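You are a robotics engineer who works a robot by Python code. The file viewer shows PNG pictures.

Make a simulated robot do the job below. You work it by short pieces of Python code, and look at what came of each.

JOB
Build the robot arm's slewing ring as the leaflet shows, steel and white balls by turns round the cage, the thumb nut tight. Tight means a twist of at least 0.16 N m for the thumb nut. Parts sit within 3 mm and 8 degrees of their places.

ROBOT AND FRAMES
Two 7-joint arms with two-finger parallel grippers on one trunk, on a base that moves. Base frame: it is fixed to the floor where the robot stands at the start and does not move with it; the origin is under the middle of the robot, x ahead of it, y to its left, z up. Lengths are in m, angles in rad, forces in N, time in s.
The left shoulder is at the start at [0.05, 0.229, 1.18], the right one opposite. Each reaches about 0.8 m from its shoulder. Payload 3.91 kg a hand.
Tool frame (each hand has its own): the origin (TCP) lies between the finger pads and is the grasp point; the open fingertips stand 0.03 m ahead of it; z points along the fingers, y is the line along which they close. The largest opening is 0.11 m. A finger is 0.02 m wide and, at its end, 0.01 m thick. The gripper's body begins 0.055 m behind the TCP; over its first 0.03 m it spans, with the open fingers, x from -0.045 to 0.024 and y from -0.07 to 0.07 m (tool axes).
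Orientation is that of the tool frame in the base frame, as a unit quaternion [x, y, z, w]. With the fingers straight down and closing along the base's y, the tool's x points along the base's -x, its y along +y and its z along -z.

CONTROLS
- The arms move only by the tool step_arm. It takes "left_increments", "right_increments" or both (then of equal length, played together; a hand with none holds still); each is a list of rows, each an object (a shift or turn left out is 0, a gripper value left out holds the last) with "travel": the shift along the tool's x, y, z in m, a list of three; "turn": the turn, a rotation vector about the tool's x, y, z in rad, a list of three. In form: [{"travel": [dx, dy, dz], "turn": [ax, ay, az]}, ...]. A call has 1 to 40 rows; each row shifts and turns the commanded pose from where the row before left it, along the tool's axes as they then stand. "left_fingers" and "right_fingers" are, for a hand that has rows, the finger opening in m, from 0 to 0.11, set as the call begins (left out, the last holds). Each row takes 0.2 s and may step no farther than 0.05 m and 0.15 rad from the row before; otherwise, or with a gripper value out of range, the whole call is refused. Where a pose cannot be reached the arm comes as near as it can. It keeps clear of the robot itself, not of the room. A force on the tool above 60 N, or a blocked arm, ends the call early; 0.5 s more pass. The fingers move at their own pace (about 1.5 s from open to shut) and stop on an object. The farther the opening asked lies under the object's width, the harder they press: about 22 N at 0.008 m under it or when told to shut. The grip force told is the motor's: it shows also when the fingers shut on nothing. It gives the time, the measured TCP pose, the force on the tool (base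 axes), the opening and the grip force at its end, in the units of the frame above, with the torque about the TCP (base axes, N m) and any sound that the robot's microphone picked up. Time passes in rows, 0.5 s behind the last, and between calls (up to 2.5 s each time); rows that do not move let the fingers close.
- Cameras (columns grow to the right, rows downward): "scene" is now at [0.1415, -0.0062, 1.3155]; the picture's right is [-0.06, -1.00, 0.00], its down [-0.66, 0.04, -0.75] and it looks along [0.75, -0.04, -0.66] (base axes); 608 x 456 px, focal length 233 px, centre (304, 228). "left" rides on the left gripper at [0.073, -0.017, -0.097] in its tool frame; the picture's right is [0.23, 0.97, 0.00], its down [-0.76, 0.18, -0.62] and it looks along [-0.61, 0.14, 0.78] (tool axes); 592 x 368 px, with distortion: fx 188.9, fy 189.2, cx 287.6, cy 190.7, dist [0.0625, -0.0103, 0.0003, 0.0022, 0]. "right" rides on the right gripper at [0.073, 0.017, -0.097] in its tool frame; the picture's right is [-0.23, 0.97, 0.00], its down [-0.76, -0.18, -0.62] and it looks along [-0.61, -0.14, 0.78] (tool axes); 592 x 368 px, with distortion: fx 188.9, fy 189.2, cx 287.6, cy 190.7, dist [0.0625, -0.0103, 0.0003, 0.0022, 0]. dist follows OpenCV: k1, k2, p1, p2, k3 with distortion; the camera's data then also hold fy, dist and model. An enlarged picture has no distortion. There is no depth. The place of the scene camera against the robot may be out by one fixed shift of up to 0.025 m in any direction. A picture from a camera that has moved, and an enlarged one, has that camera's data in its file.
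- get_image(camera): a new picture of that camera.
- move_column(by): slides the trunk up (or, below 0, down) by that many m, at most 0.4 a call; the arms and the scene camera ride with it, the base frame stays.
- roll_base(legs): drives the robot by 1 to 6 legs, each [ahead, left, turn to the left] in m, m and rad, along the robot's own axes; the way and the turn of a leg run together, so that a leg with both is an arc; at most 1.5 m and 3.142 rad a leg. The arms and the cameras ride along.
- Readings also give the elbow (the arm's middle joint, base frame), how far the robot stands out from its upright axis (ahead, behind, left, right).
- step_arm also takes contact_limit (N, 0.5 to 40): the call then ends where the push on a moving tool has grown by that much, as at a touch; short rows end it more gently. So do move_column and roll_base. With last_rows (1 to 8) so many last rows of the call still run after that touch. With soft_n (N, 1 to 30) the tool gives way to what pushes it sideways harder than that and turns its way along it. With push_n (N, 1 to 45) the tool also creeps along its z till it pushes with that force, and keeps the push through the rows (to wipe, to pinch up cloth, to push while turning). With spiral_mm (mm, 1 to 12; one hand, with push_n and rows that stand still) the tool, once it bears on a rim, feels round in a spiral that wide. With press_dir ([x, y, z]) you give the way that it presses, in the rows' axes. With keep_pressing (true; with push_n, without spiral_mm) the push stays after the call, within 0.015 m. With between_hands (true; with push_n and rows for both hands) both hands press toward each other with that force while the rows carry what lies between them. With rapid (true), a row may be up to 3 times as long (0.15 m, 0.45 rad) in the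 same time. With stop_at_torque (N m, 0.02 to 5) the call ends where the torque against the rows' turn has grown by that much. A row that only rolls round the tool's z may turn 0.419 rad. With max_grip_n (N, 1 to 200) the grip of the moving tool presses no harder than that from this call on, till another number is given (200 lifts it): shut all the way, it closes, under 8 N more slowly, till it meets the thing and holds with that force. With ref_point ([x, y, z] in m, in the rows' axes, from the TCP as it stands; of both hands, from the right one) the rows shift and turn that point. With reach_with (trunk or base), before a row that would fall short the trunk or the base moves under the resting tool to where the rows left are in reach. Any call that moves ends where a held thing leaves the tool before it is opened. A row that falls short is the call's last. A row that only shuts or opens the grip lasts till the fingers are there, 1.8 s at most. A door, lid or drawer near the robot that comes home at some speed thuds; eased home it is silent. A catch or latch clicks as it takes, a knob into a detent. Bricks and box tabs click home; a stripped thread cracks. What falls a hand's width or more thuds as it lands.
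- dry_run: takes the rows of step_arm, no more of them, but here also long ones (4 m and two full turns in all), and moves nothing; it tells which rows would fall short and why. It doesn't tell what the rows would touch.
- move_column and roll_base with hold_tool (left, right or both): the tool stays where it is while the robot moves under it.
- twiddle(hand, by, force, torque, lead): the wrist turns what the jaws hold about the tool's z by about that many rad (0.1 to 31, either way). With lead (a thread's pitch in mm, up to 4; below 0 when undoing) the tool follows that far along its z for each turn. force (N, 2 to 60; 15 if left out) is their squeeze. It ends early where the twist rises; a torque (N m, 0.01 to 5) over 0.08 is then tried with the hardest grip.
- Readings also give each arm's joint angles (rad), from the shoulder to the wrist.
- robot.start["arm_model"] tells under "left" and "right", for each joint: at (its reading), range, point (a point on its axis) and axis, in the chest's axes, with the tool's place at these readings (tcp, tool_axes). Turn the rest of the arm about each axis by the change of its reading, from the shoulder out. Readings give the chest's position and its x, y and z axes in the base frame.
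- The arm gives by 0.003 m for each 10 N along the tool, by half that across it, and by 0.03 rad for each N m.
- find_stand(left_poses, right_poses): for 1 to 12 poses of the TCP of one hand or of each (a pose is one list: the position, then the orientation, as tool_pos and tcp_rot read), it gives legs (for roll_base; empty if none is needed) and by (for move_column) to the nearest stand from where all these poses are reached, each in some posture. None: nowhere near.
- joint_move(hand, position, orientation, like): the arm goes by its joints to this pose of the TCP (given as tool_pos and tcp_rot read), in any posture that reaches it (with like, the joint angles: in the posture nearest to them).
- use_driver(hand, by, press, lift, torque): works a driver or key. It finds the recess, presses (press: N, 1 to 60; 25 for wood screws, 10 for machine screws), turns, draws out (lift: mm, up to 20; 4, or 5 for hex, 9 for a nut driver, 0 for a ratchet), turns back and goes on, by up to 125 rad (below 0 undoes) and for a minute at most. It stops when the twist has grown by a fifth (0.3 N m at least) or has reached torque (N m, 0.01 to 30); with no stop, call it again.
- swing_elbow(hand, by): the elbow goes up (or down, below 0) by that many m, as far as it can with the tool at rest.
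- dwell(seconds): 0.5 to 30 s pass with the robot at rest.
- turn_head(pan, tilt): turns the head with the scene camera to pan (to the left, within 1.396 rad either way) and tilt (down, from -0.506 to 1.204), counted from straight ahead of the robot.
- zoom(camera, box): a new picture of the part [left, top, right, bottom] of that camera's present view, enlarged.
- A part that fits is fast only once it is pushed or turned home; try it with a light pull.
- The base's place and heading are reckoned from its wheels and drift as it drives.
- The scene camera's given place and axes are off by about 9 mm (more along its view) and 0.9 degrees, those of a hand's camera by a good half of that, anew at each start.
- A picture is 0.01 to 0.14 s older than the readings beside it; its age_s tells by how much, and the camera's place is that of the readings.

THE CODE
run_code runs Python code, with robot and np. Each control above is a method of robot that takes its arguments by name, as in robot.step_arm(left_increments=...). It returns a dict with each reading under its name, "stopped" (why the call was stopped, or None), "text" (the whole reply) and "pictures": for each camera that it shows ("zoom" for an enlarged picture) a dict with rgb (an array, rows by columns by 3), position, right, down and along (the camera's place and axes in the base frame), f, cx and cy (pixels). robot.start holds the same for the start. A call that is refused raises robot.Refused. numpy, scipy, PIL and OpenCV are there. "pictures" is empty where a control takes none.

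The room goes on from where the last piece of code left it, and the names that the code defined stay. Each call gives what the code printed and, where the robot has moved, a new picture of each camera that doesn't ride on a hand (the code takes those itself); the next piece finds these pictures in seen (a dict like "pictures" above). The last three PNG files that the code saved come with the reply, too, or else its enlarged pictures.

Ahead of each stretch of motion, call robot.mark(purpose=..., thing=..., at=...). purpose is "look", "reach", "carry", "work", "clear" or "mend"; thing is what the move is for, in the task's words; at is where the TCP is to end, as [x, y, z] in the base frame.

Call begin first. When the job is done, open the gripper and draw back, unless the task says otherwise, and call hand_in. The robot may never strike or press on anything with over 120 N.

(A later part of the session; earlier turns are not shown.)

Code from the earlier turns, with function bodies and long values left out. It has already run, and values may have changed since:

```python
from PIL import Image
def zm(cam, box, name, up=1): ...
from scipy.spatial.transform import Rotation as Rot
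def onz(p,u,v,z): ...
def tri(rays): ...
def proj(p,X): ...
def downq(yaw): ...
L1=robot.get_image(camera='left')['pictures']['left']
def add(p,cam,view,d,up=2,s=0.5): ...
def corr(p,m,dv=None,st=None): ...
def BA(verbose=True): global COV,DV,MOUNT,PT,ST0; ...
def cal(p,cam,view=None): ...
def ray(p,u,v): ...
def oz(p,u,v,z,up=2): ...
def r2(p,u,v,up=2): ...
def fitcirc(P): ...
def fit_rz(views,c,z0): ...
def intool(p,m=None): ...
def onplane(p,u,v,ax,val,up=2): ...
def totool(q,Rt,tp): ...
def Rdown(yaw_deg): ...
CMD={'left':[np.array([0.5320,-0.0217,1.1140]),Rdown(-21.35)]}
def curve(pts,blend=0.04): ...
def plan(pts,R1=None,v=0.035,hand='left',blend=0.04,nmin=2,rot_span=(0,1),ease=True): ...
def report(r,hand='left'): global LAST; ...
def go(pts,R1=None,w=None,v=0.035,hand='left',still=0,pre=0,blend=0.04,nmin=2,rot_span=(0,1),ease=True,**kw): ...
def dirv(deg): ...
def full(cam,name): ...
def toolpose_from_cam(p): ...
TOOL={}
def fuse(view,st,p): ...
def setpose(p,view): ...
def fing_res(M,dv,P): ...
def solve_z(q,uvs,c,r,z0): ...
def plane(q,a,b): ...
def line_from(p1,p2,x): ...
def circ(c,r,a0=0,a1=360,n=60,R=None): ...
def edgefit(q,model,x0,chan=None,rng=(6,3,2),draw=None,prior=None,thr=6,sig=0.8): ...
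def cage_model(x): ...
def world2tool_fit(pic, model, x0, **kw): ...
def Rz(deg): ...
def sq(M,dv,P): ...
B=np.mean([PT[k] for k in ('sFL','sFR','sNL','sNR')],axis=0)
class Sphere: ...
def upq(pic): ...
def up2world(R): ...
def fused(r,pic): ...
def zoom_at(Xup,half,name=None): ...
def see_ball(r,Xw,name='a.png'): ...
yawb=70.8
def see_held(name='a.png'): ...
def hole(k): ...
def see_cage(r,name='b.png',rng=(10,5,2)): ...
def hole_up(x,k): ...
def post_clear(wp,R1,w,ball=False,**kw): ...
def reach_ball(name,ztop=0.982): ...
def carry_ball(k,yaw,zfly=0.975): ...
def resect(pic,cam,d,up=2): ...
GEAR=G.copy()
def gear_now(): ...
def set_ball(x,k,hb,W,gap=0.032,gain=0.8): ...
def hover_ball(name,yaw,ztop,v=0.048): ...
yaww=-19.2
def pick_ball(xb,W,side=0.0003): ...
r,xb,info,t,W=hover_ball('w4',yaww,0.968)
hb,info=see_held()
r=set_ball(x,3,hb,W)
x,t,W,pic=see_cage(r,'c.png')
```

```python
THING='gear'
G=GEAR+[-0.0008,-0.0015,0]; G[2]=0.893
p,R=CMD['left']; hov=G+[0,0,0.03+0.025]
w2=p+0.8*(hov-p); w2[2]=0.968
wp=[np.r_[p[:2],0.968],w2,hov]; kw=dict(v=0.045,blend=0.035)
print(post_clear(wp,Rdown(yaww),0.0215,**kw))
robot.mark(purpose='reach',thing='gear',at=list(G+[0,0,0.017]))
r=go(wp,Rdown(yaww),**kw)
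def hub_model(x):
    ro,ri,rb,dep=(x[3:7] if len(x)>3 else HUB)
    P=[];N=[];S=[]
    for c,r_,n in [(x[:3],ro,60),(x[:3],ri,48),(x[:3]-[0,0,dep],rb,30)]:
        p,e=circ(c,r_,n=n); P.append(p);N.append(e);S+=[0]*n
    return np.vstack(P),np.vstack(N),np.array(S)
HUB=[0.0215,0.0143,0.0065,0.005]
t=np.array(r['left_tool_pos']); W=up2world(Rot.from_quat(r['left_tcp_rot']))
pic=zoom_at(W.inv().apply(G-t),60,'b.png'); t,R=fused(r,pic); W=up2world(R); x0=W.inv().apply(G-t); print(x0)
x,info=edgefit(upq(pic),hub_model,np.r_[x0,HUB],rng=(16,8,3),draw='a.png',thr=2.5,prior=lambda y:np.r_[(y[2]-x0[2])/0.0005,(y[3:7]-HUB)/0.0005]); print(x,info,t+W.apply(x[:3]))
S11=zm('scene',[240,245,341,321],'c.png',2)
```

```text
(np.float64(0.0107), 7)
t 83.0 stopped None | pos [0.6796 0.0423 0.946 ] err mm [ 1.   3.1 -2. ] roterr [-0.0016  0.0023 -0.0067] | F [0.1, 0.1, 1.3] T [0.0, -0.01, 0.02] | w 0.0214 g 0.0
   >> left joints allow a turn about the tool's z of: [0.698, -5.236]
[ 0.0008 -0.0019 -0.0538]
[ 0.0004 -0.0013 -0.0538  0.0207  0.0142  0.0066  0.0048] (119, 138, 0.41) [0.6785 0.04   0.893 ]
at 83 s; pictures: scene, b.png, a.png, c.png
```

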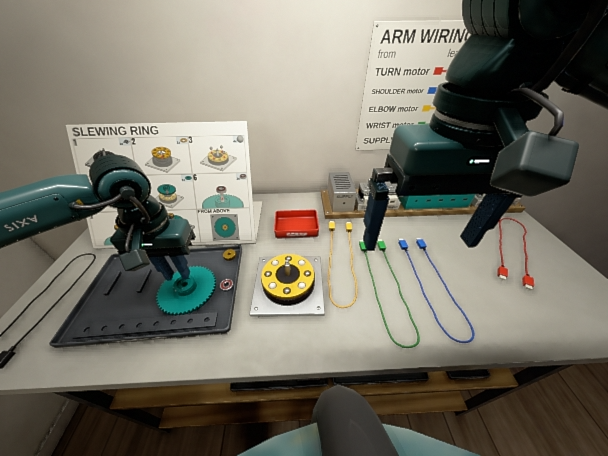

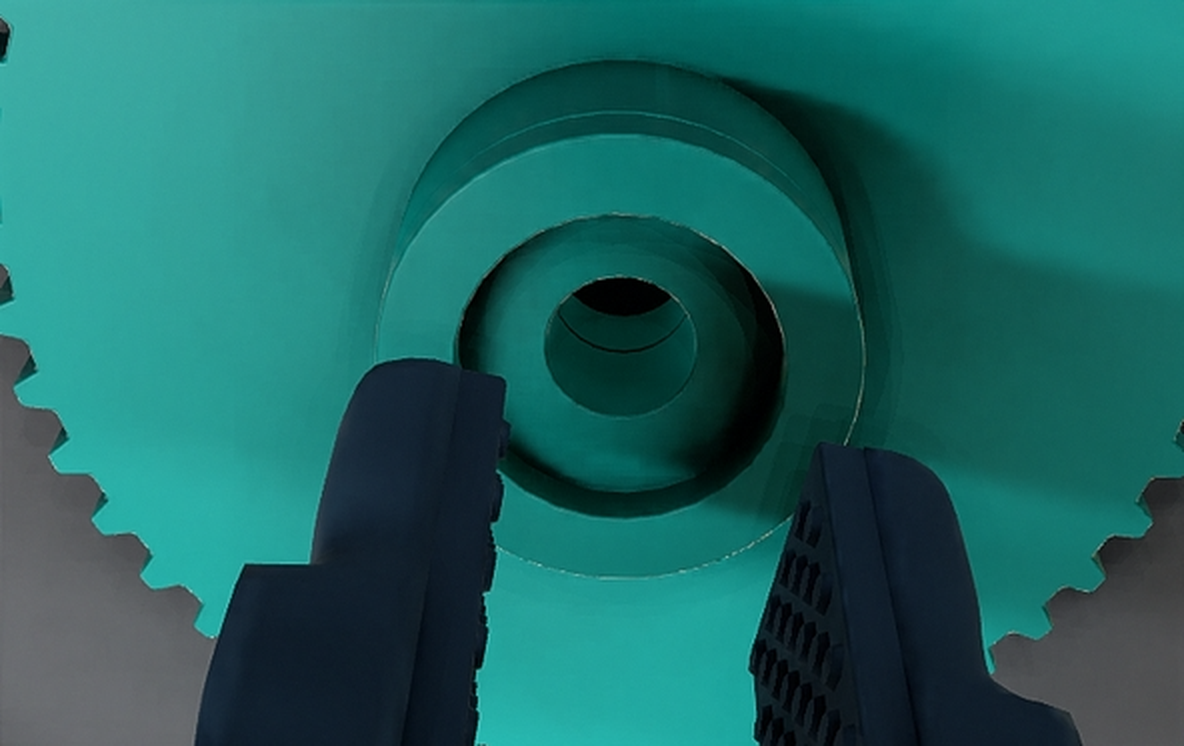

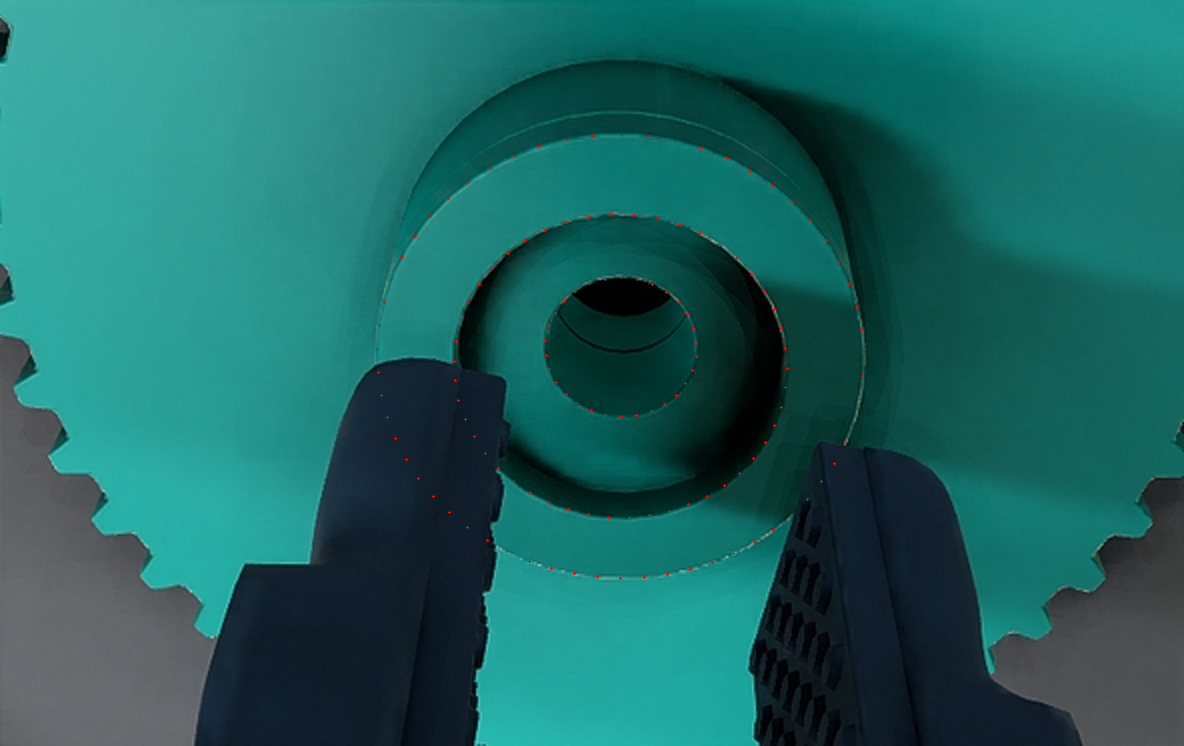

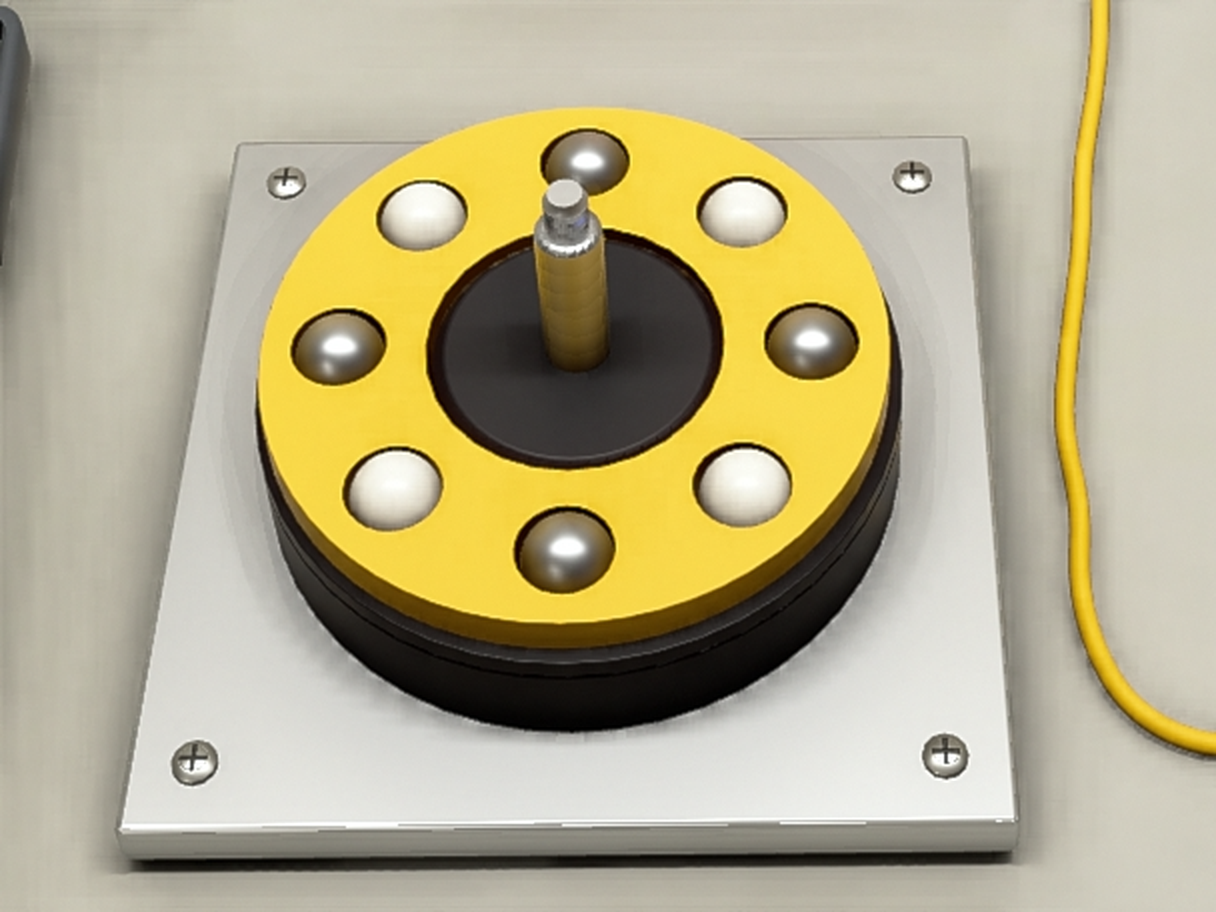

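```python
q=upq(pic); print('foot z',solve_z(q,[(620,60),(520,82),(720,78)],x,x[3],x[2]-0.016)-x[2])
HUB=[0.0208,0.0142,0.0066,0.0048]
p,R=CMD['left']; d=W.apply([0.0004,-0.0011,0])+[0,0,-0.036]
r=go([p+d*[1,1,0.3],p+d],w=0.054,v=0.0075,blend=0.005)
r=go([],w=0.03,still=1)
pic=zoom_at(np.array([0,0,-0.018]),65,'b.png')
xg,info=edgefit(upq(pic),hub_model,[0,0,-0.018],rng=(16,8,3),draw='a.png',thr=2.5,prior=lambda y:[(y[2]+0.018)/0.001]); print(xg,info)
```

```text
foot z -0.01807853709892663
t 84.6 stopped None | pos [0.6788 0.0376 0.9116] err mm [ 0.2 -0.5 -0.4] roterr [ 0.0003  0.002  -0.0067] | F [0.4, -0.5, -0.1] T [0.01, 0.02, 0.01] | w 0.0542 g 0.0
   >> left joints allow a turn about the tool's z of: [0.698, -5.236]
t 85.4 stopped None | pos [0.6788 0.0376 0.9115] err mm [ 0.2 -0.5 -0.5] roterr [ 0.0003  0.002  -0.0067] | F [0.6, 0.4, 0.5] T [0.08, 0.05, -0.01] | w 0.0417 g 22.0
   >> left joints allow a turn about the tool's z of: [0.698, -5.236]
[ 0.0007  0.     -0.019 ] (135, 138, 0.48)
at 85 s; pictures: scene, b.png, a.png
```

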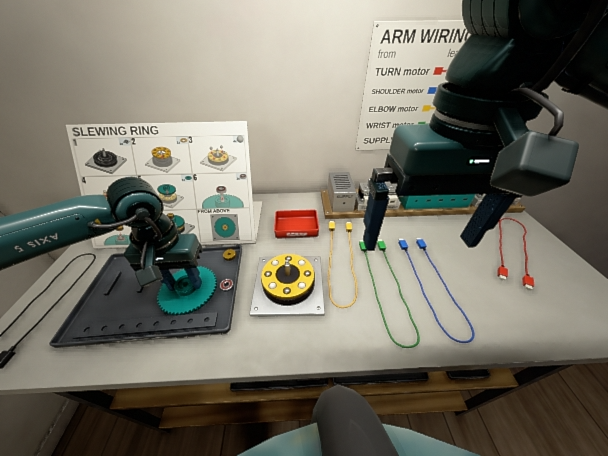

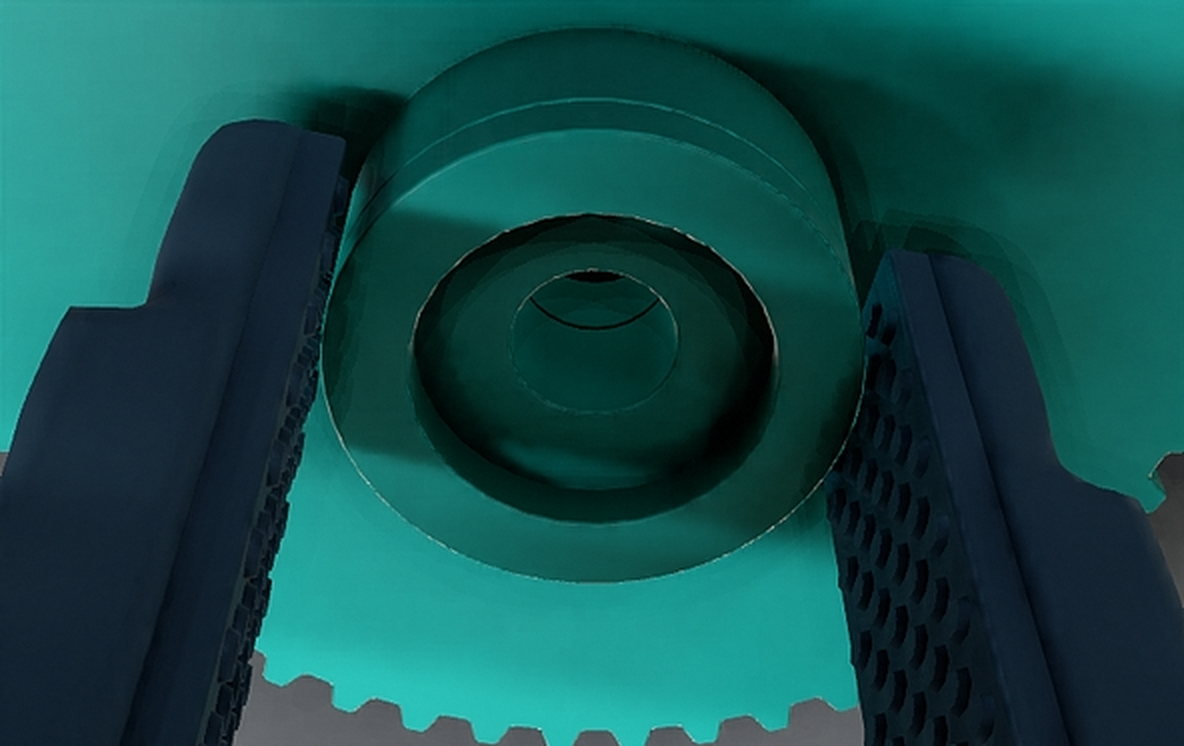

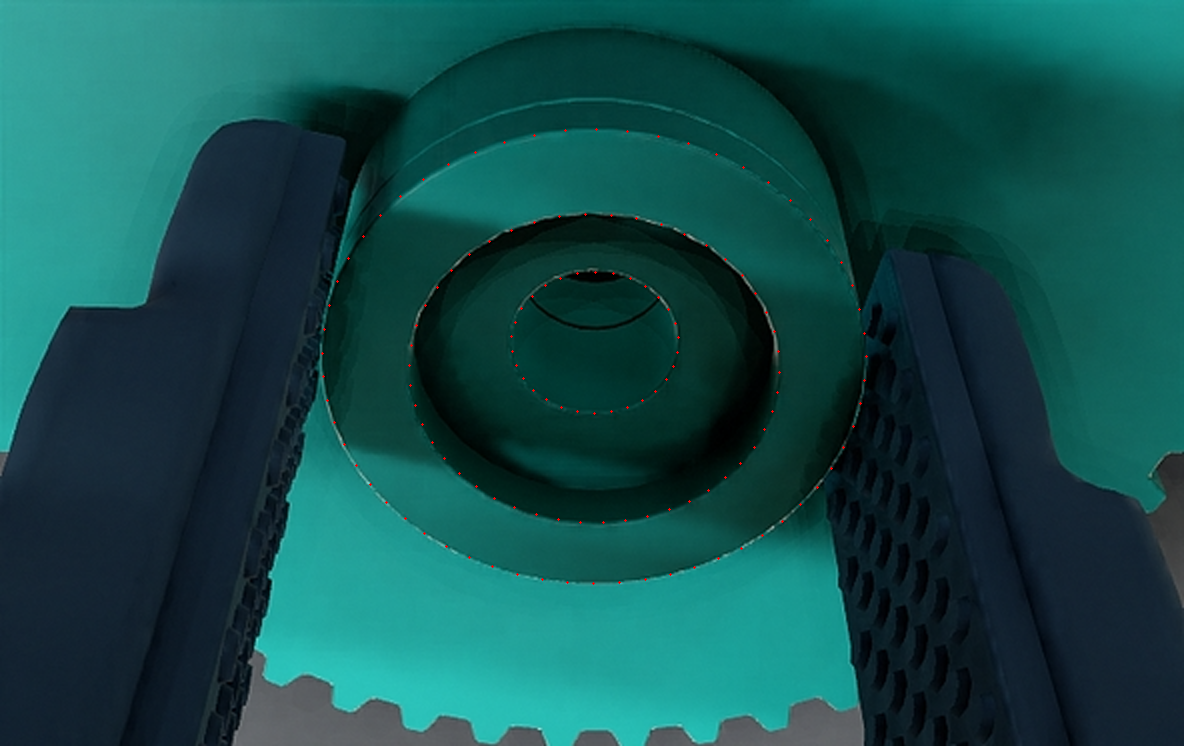

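```python
POST=np.array([0.6048,-0.1679,0.944])
p,R=CMD['left']; hov=POST-Rz(yaww).apply([0.0007,0,0]); hov[2]=0.999
w1=p+0.1*(hov-p); w1[2]=0.99; w2=p+0.65*(hov-p); w2[2]=1.012
robot.mark(purpose='carry',thing='gear',at=[hov[0],hov[1],0.951])
r=go([p+[0,0,0.025],w1,w2,hov],v=0.035,blend=0.05)
L12=zm('left',[90,0,480,243],'a.png',2); fuse(12,r,L12); setpose(L12,12)
S12=zm('scene',[225,220,360,321],'b.png',2)
R12=zm('right',[320,72,490,178],'c.png',2)
pic=zoom_at(np.array([0,0,-0.018]),65)
xg,info=edgefit(upq(pic),hub_model,[0,0,-0.019],rng=(16,8,3),thr=2.5,prior=lambda y:[(y[2]+0.019)/0.001]); print(xg,info)
```

```text
t 88.0 stopped None | pos [ 0.603  -0.1684  0.9979] err mm [-1.1 -0.7 -1.1] roterr [ 0.0003  0.002  -0.0024] | F [0.4, -1.2, -1.2] T [0.02, 0.01, -0.03] | w 0.0417 g 21.9
   >> left joints allow a turn about the tool's z of: [1.222, -4.712]
fuse diff [-0.4  0.1 -0.6] [-0.0008 -0.0011 -0.0023]
[ 0.0008  0.0001 -0.019 ] (131, 138, 0.54)
at 88 s; pictures: scene, a.png, b.png, c.png
```

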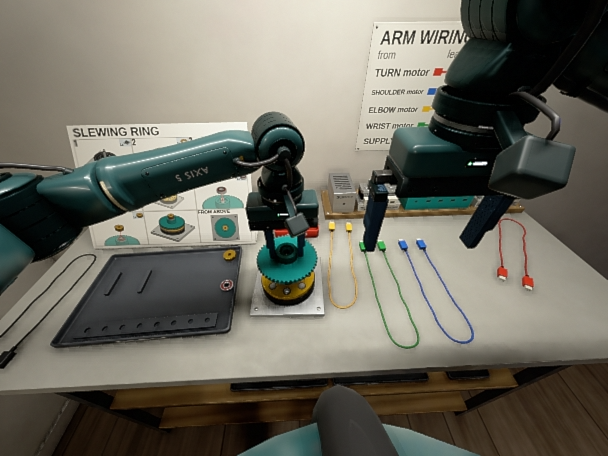

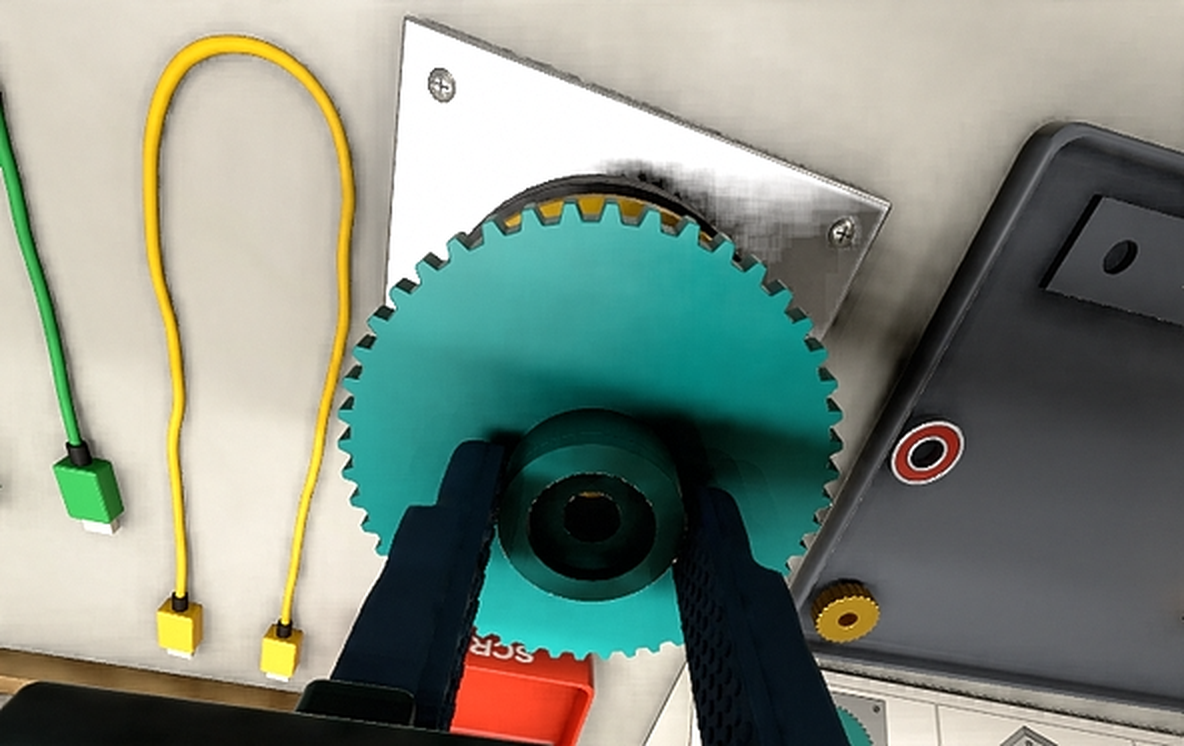

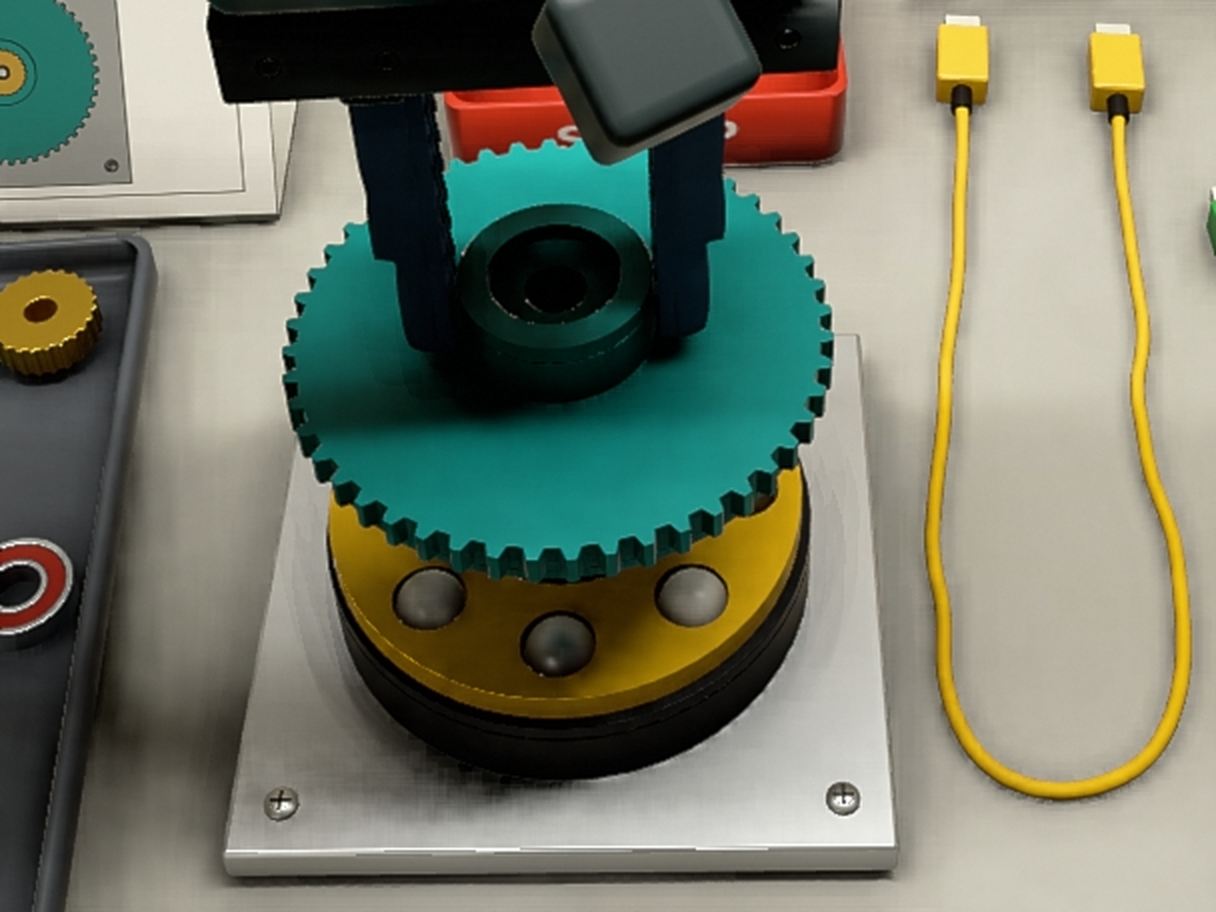

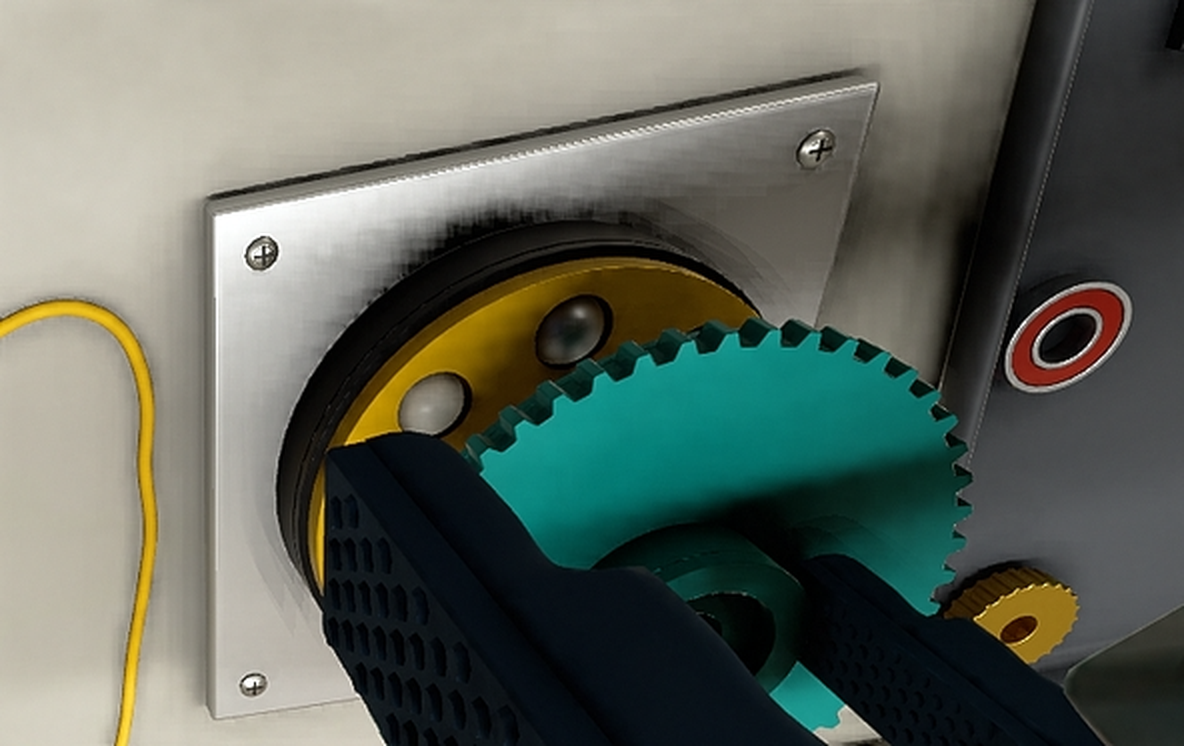

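```python
def tool_from_q(q):
    # corrected hand camera -> function mapping up-frame points to world
    u=upq(L1); Ru=np.c_[u['right'],u['down'],u['along']]; Rw=np.c_[q['right'],q['down'],q['along']]
    M=Rw@Ru.T; return (lambda X: q['position']+M@(np.array(X)-u['position'])),M
ql=resect(L12,'left',dict(sNR=(441,85),sNL=(843,233)))
f,M=tool_from_q(ql); print('hub top',f(xg),'bore bottom',f(xg+[0,0,-0.029]),'post',B,'tilt',M[:,2])
qs=resect(S12,'scene',dict(sNL=(281,803),sNR=(843,798)))
xs,info=edgefit(qs,hub_model,f(xg),rng=(10,5,2),draw='a.png',thr=2,prior=lambda y:[(y[2]-f(xg)[2])/0.0002]); print(xs,info)
BEAR=tri([r2(ql,927,452),r2(resect(R12,'right',dict(sNR=(262,253),sNL=(816,149),sFR=(253,685))),1068,337)]); print('bear',BEAR,PT['bear'])
NUT=tri([r2(ql,847,620),r2(qs,40,309)]); print('nut',NUT,PT['nut'])
```

```text
resect [-0.0001  0.0001 -0.001  -0.0001 -0.0001 -0.0003] 0.5
hub top [ 0.6035 -0.1688  0.9783] bore bottom [ 0.6034 -0.1688  0.9493] post [ 0.6046 -0.168   0.8725] tilt [0.0015 0.0002 1.    ]
resect [ 0.0001  0.0003  0.0001 -0.0001  0.0001 -0.0001] 0.1
[ 0.6038 -0.169   0.9783] (132, 138, 0.24)
resect [-0.0003 -0.0003  0.001   0.0003 -0.     -0.    ] 0.5
bear (array([ 0.6512, -0.0431,  0.8759]), [0.00043636102856957126, 0.00043636102856964314]) [ 0.6553 -0.0391  0.8713]
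nut (array([ 0.7372, -0.063 ,  0.8772]), [0.00037262427114079124, 0.0003726242711406216]) [ 0.7366 -0.0624  0.8785]
at 88 s; pictures: a.png
```

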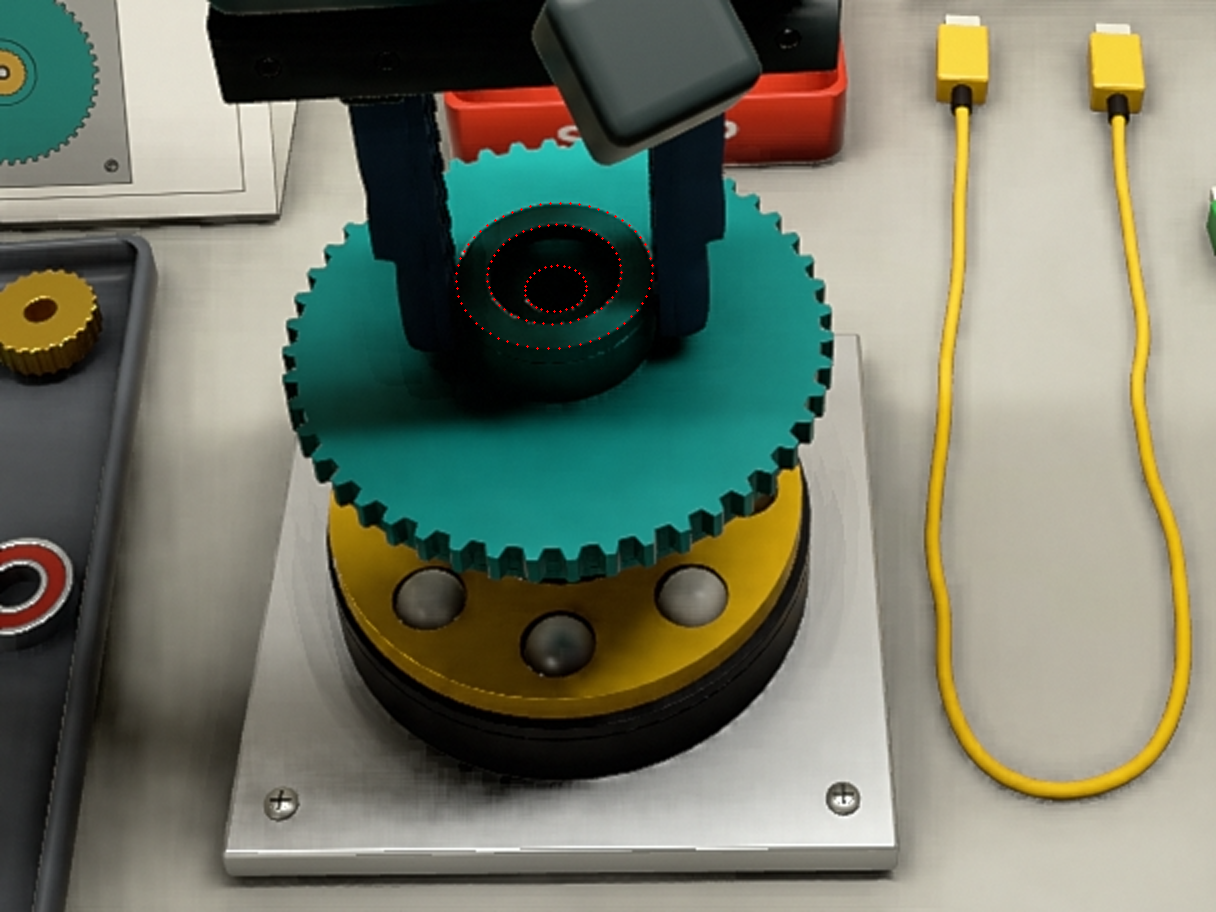

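```python
p,R=CMD['left']; p0=p.copy(); d=np.array([0.0009,0.0008,0])
r=go([p+d+[0,0,-0.003],p+d+[0,0,-0.049]],v=0.005,blend=0.002,ease=False,contact_limit=6)
S13=zm('scene',[225,220,360,321],'b.png',2)
L13=zm('left',[90,0,480,243],'a.png',2); fuse(13,r,L13); setpose(L13,13)
print(TOOL[13][0])
```

```text
t 90.3 stopped None | pos [ 0.6032 -0.1684  0.9504] err mm [-1.8 -1.5  0.4] roterr [-0.002   0.0003 -0.0044] | F [0.3, -0.3, 1.4] T [0.02, 0.01, 0.0] | w 0.0417 g 21.9
   >> left joints allow a turn about the tool's z of: [1.222, -4.887]
fuse diff [-0.9  0.7  0.3] [-0.0005 -0.0004  0.0021]
[ 0.6028 -0.1681  0.9506]
at 90 s; pictures: scene, b.png, a.png
```

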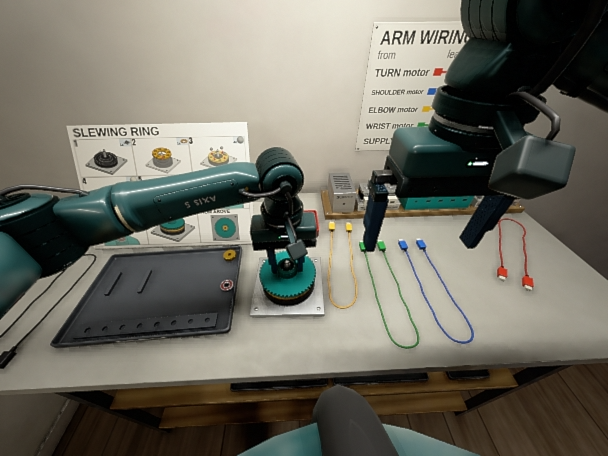

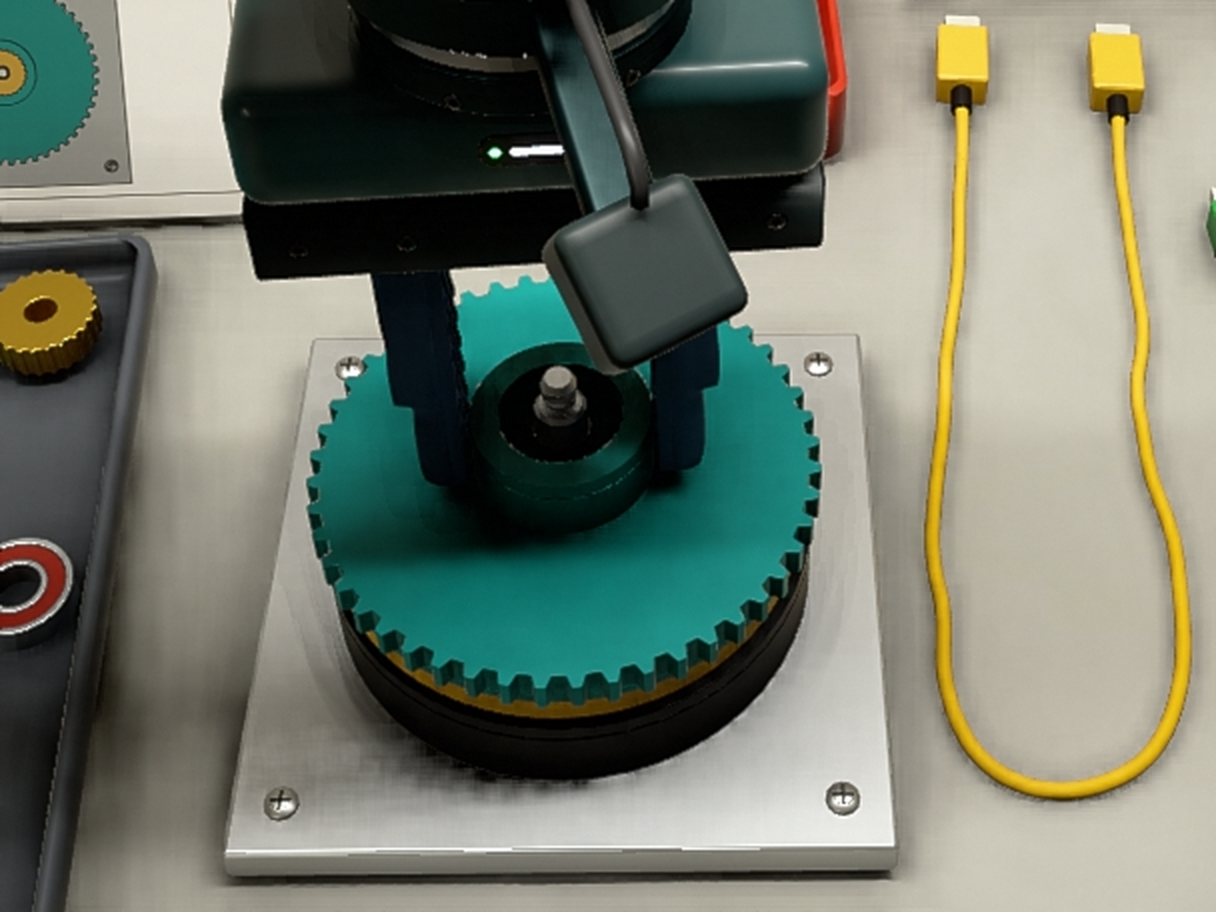

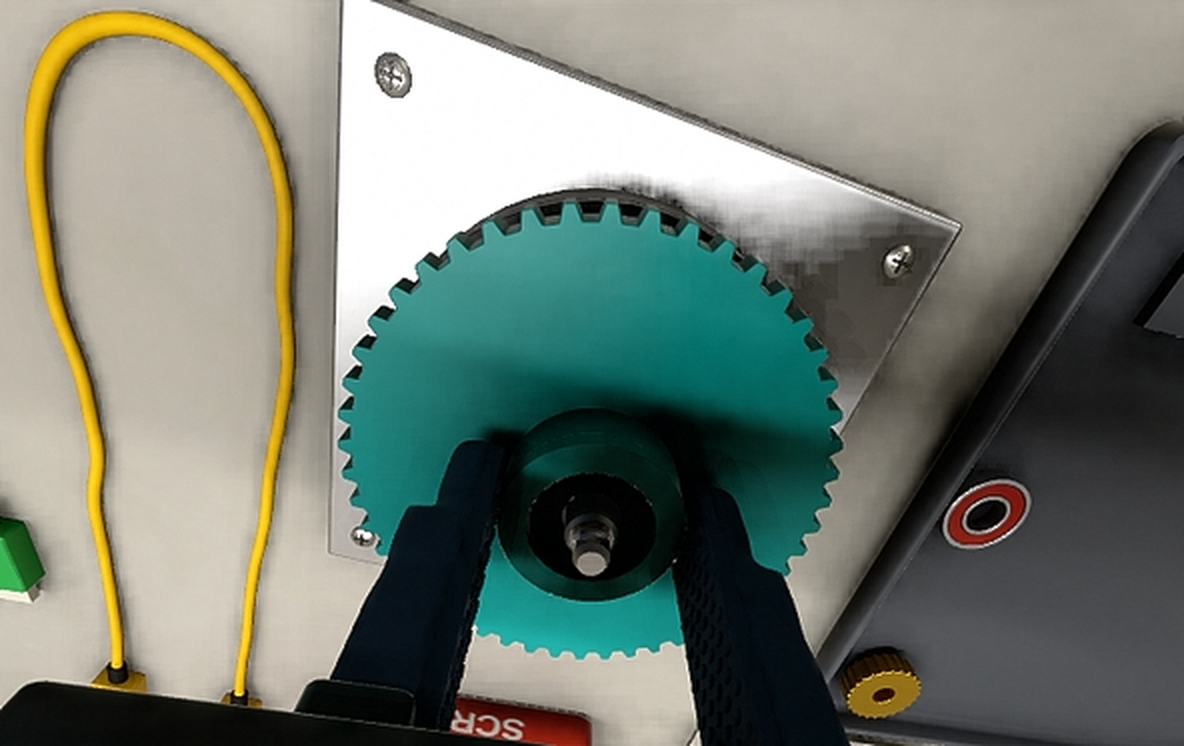

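```python
def gam(p,name,g=0.5,up=2):
    a=(255*(p['rgb']/255.)**g).astype(np.uint8); im=Image.fromarray(a); im.resize((im.width*up,im.height*up),Image.LANCZOS).save(name)
pic=zoom_at(np.array([0,0,-0.016]),49); gam(pic,'a.png')
xg,info=edgefit(upq(pic),hub_model,[0.0007,0,-0.019],rng=(10,5,3),thr=2,prior=lambda y:[(y[2]+0.019)/0.001]); print(xg,info)
Sp=robot.zoom(camera='scene',box=[262,245,312,283])['pictures']['zoom']; gam(Sp,'b.png')
```

```text
[ 0.0009  0.0001 -0.0193] (127, 138, 0.71)
at 90 s; pictures: a.png, b.png
```

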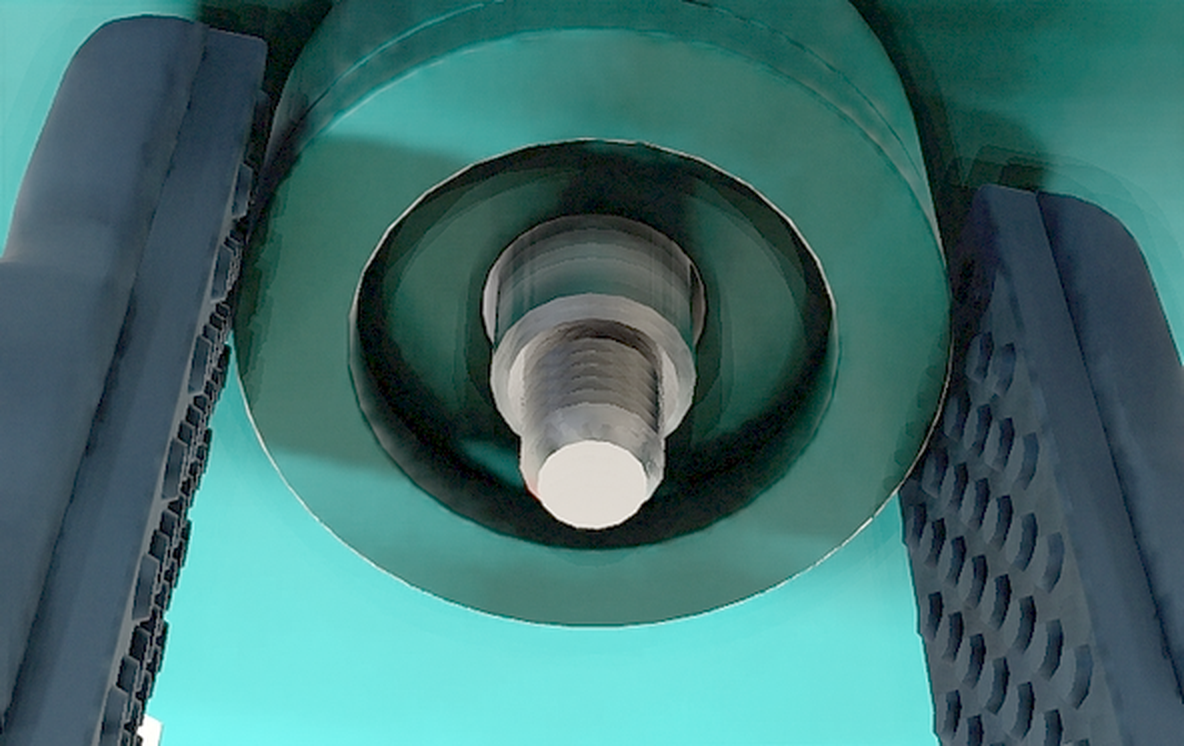

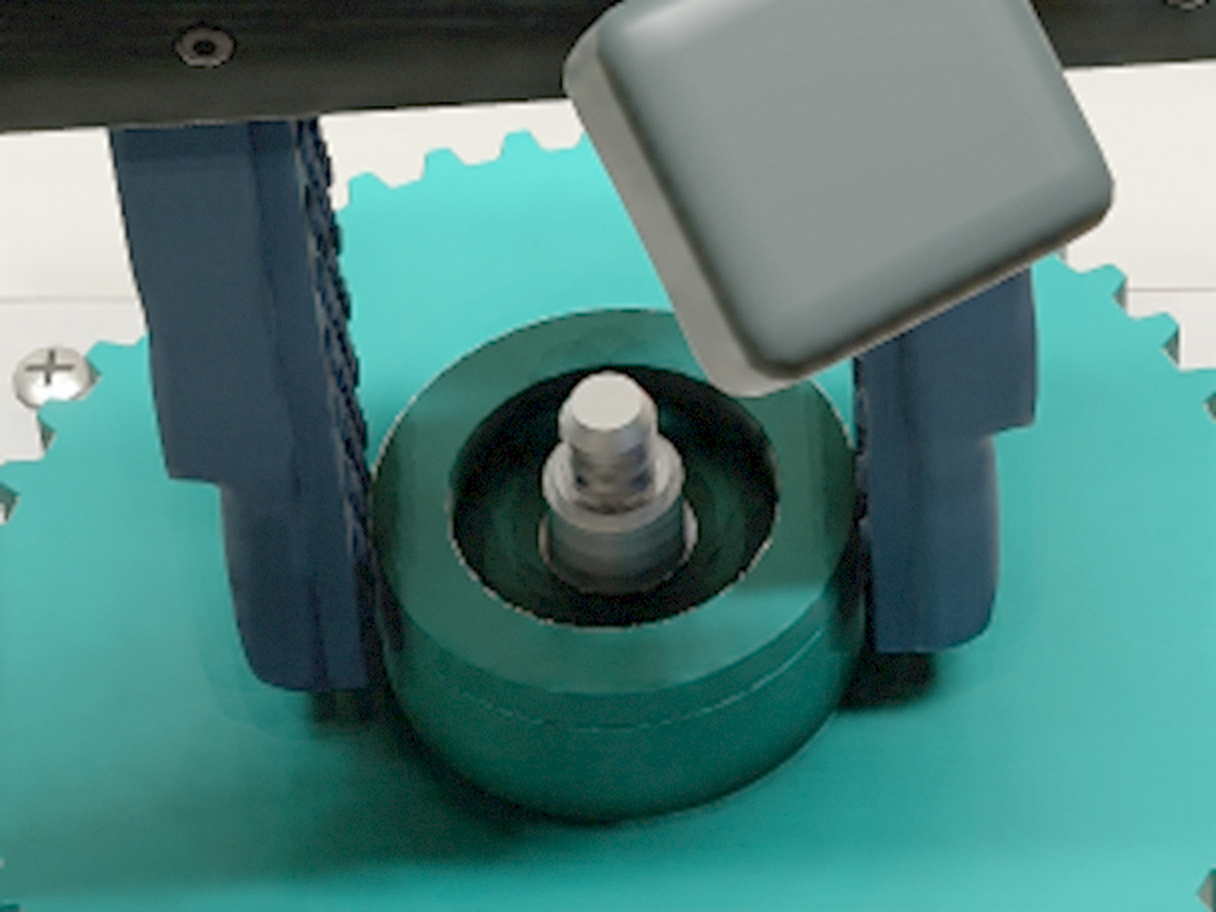

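```python
HUBZ=0.9315
p,R=CMD['left']
robot.mark(purpose='clear',thing='gear',at=list(p+[0,0,0.035]))
r=go([],w=0.047,still=1)
pic=zoom_at(np.array([0,0,-0.016]),49)
xg2,info=edgefit(upq(pic),hub_model,[0.0007,0,-0.019],rng=(10,5,3),thr=2,prior=lambda y:[(y[2]+0.019)/0.001]); print(xg2,info)
THING='bearing'
BEAR=np.array([0.6548,-0.0405,0.8713])
hov=BEAR+[0,0,0.03+0.012]
w2=p+0.85*(hov-p); w2[2]=0.975
wp=[np.r_[p[:2],0.992],w2,hov+[0,0,0.025],hov]; kw=dict(v=0.04,blend=0.03,rot_span=(0.08,0.92))
print(post_clear(wp,Rdown(yawb),0.047,**kw))
robot.mark(purpose='reach',thing='bearing',at=list(BEAR+[0,0,0.0255]))
r=go(wp,Rdown(yawb),**kw)
t=np.array(r['left_tool_pos']); W=up2world(Rot.from_quat(r['left_tcp_rot']))
pic=zoom_at(W.inv().apply(BEAR-t),60,'b.png'); t,R=fused(r,pic); W=up2world(R); x0=W.inv().apply(BEAR-t); print(x0)
S14=zm('scene',[240,245,341,321],'c.png',2)
```

```text
t 91.0 stopped None | pos [ 0.6043 -0.1679  0.9497] err mm [-0.7 -1.  -0.3] roterr [-0.002   0.0003 -0.0044] | F [-0.6, -0.5, 0.2] T [0.0, -0.01, 0.02] | w 0.0469 g 0.1
   >> left joints allow a turn about the tool's z of: [1.222, -4.887]
[ 0.0011  0.0001 -0.0183] (130, 138, 0.72)
(np.float64(0.0097), 19)
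t 95.0 stopped None | pos [ 0.6543 -0.0415  0.9142] err mm [-0.5 -1.   0.9] roterr [ 0.0028 -0.0005  0.0013] | F [0.6, 0.2, 0.7] T [0.0, 0.02, -0.03] | w 0.0469 g 0.0
   >> left joints allow a turn about the tool's z of: [2.443, -3.665]
[ 0.0013 -0.0008 -0.0422]
at 95 s; pictures: scene, b.png, c.png
```

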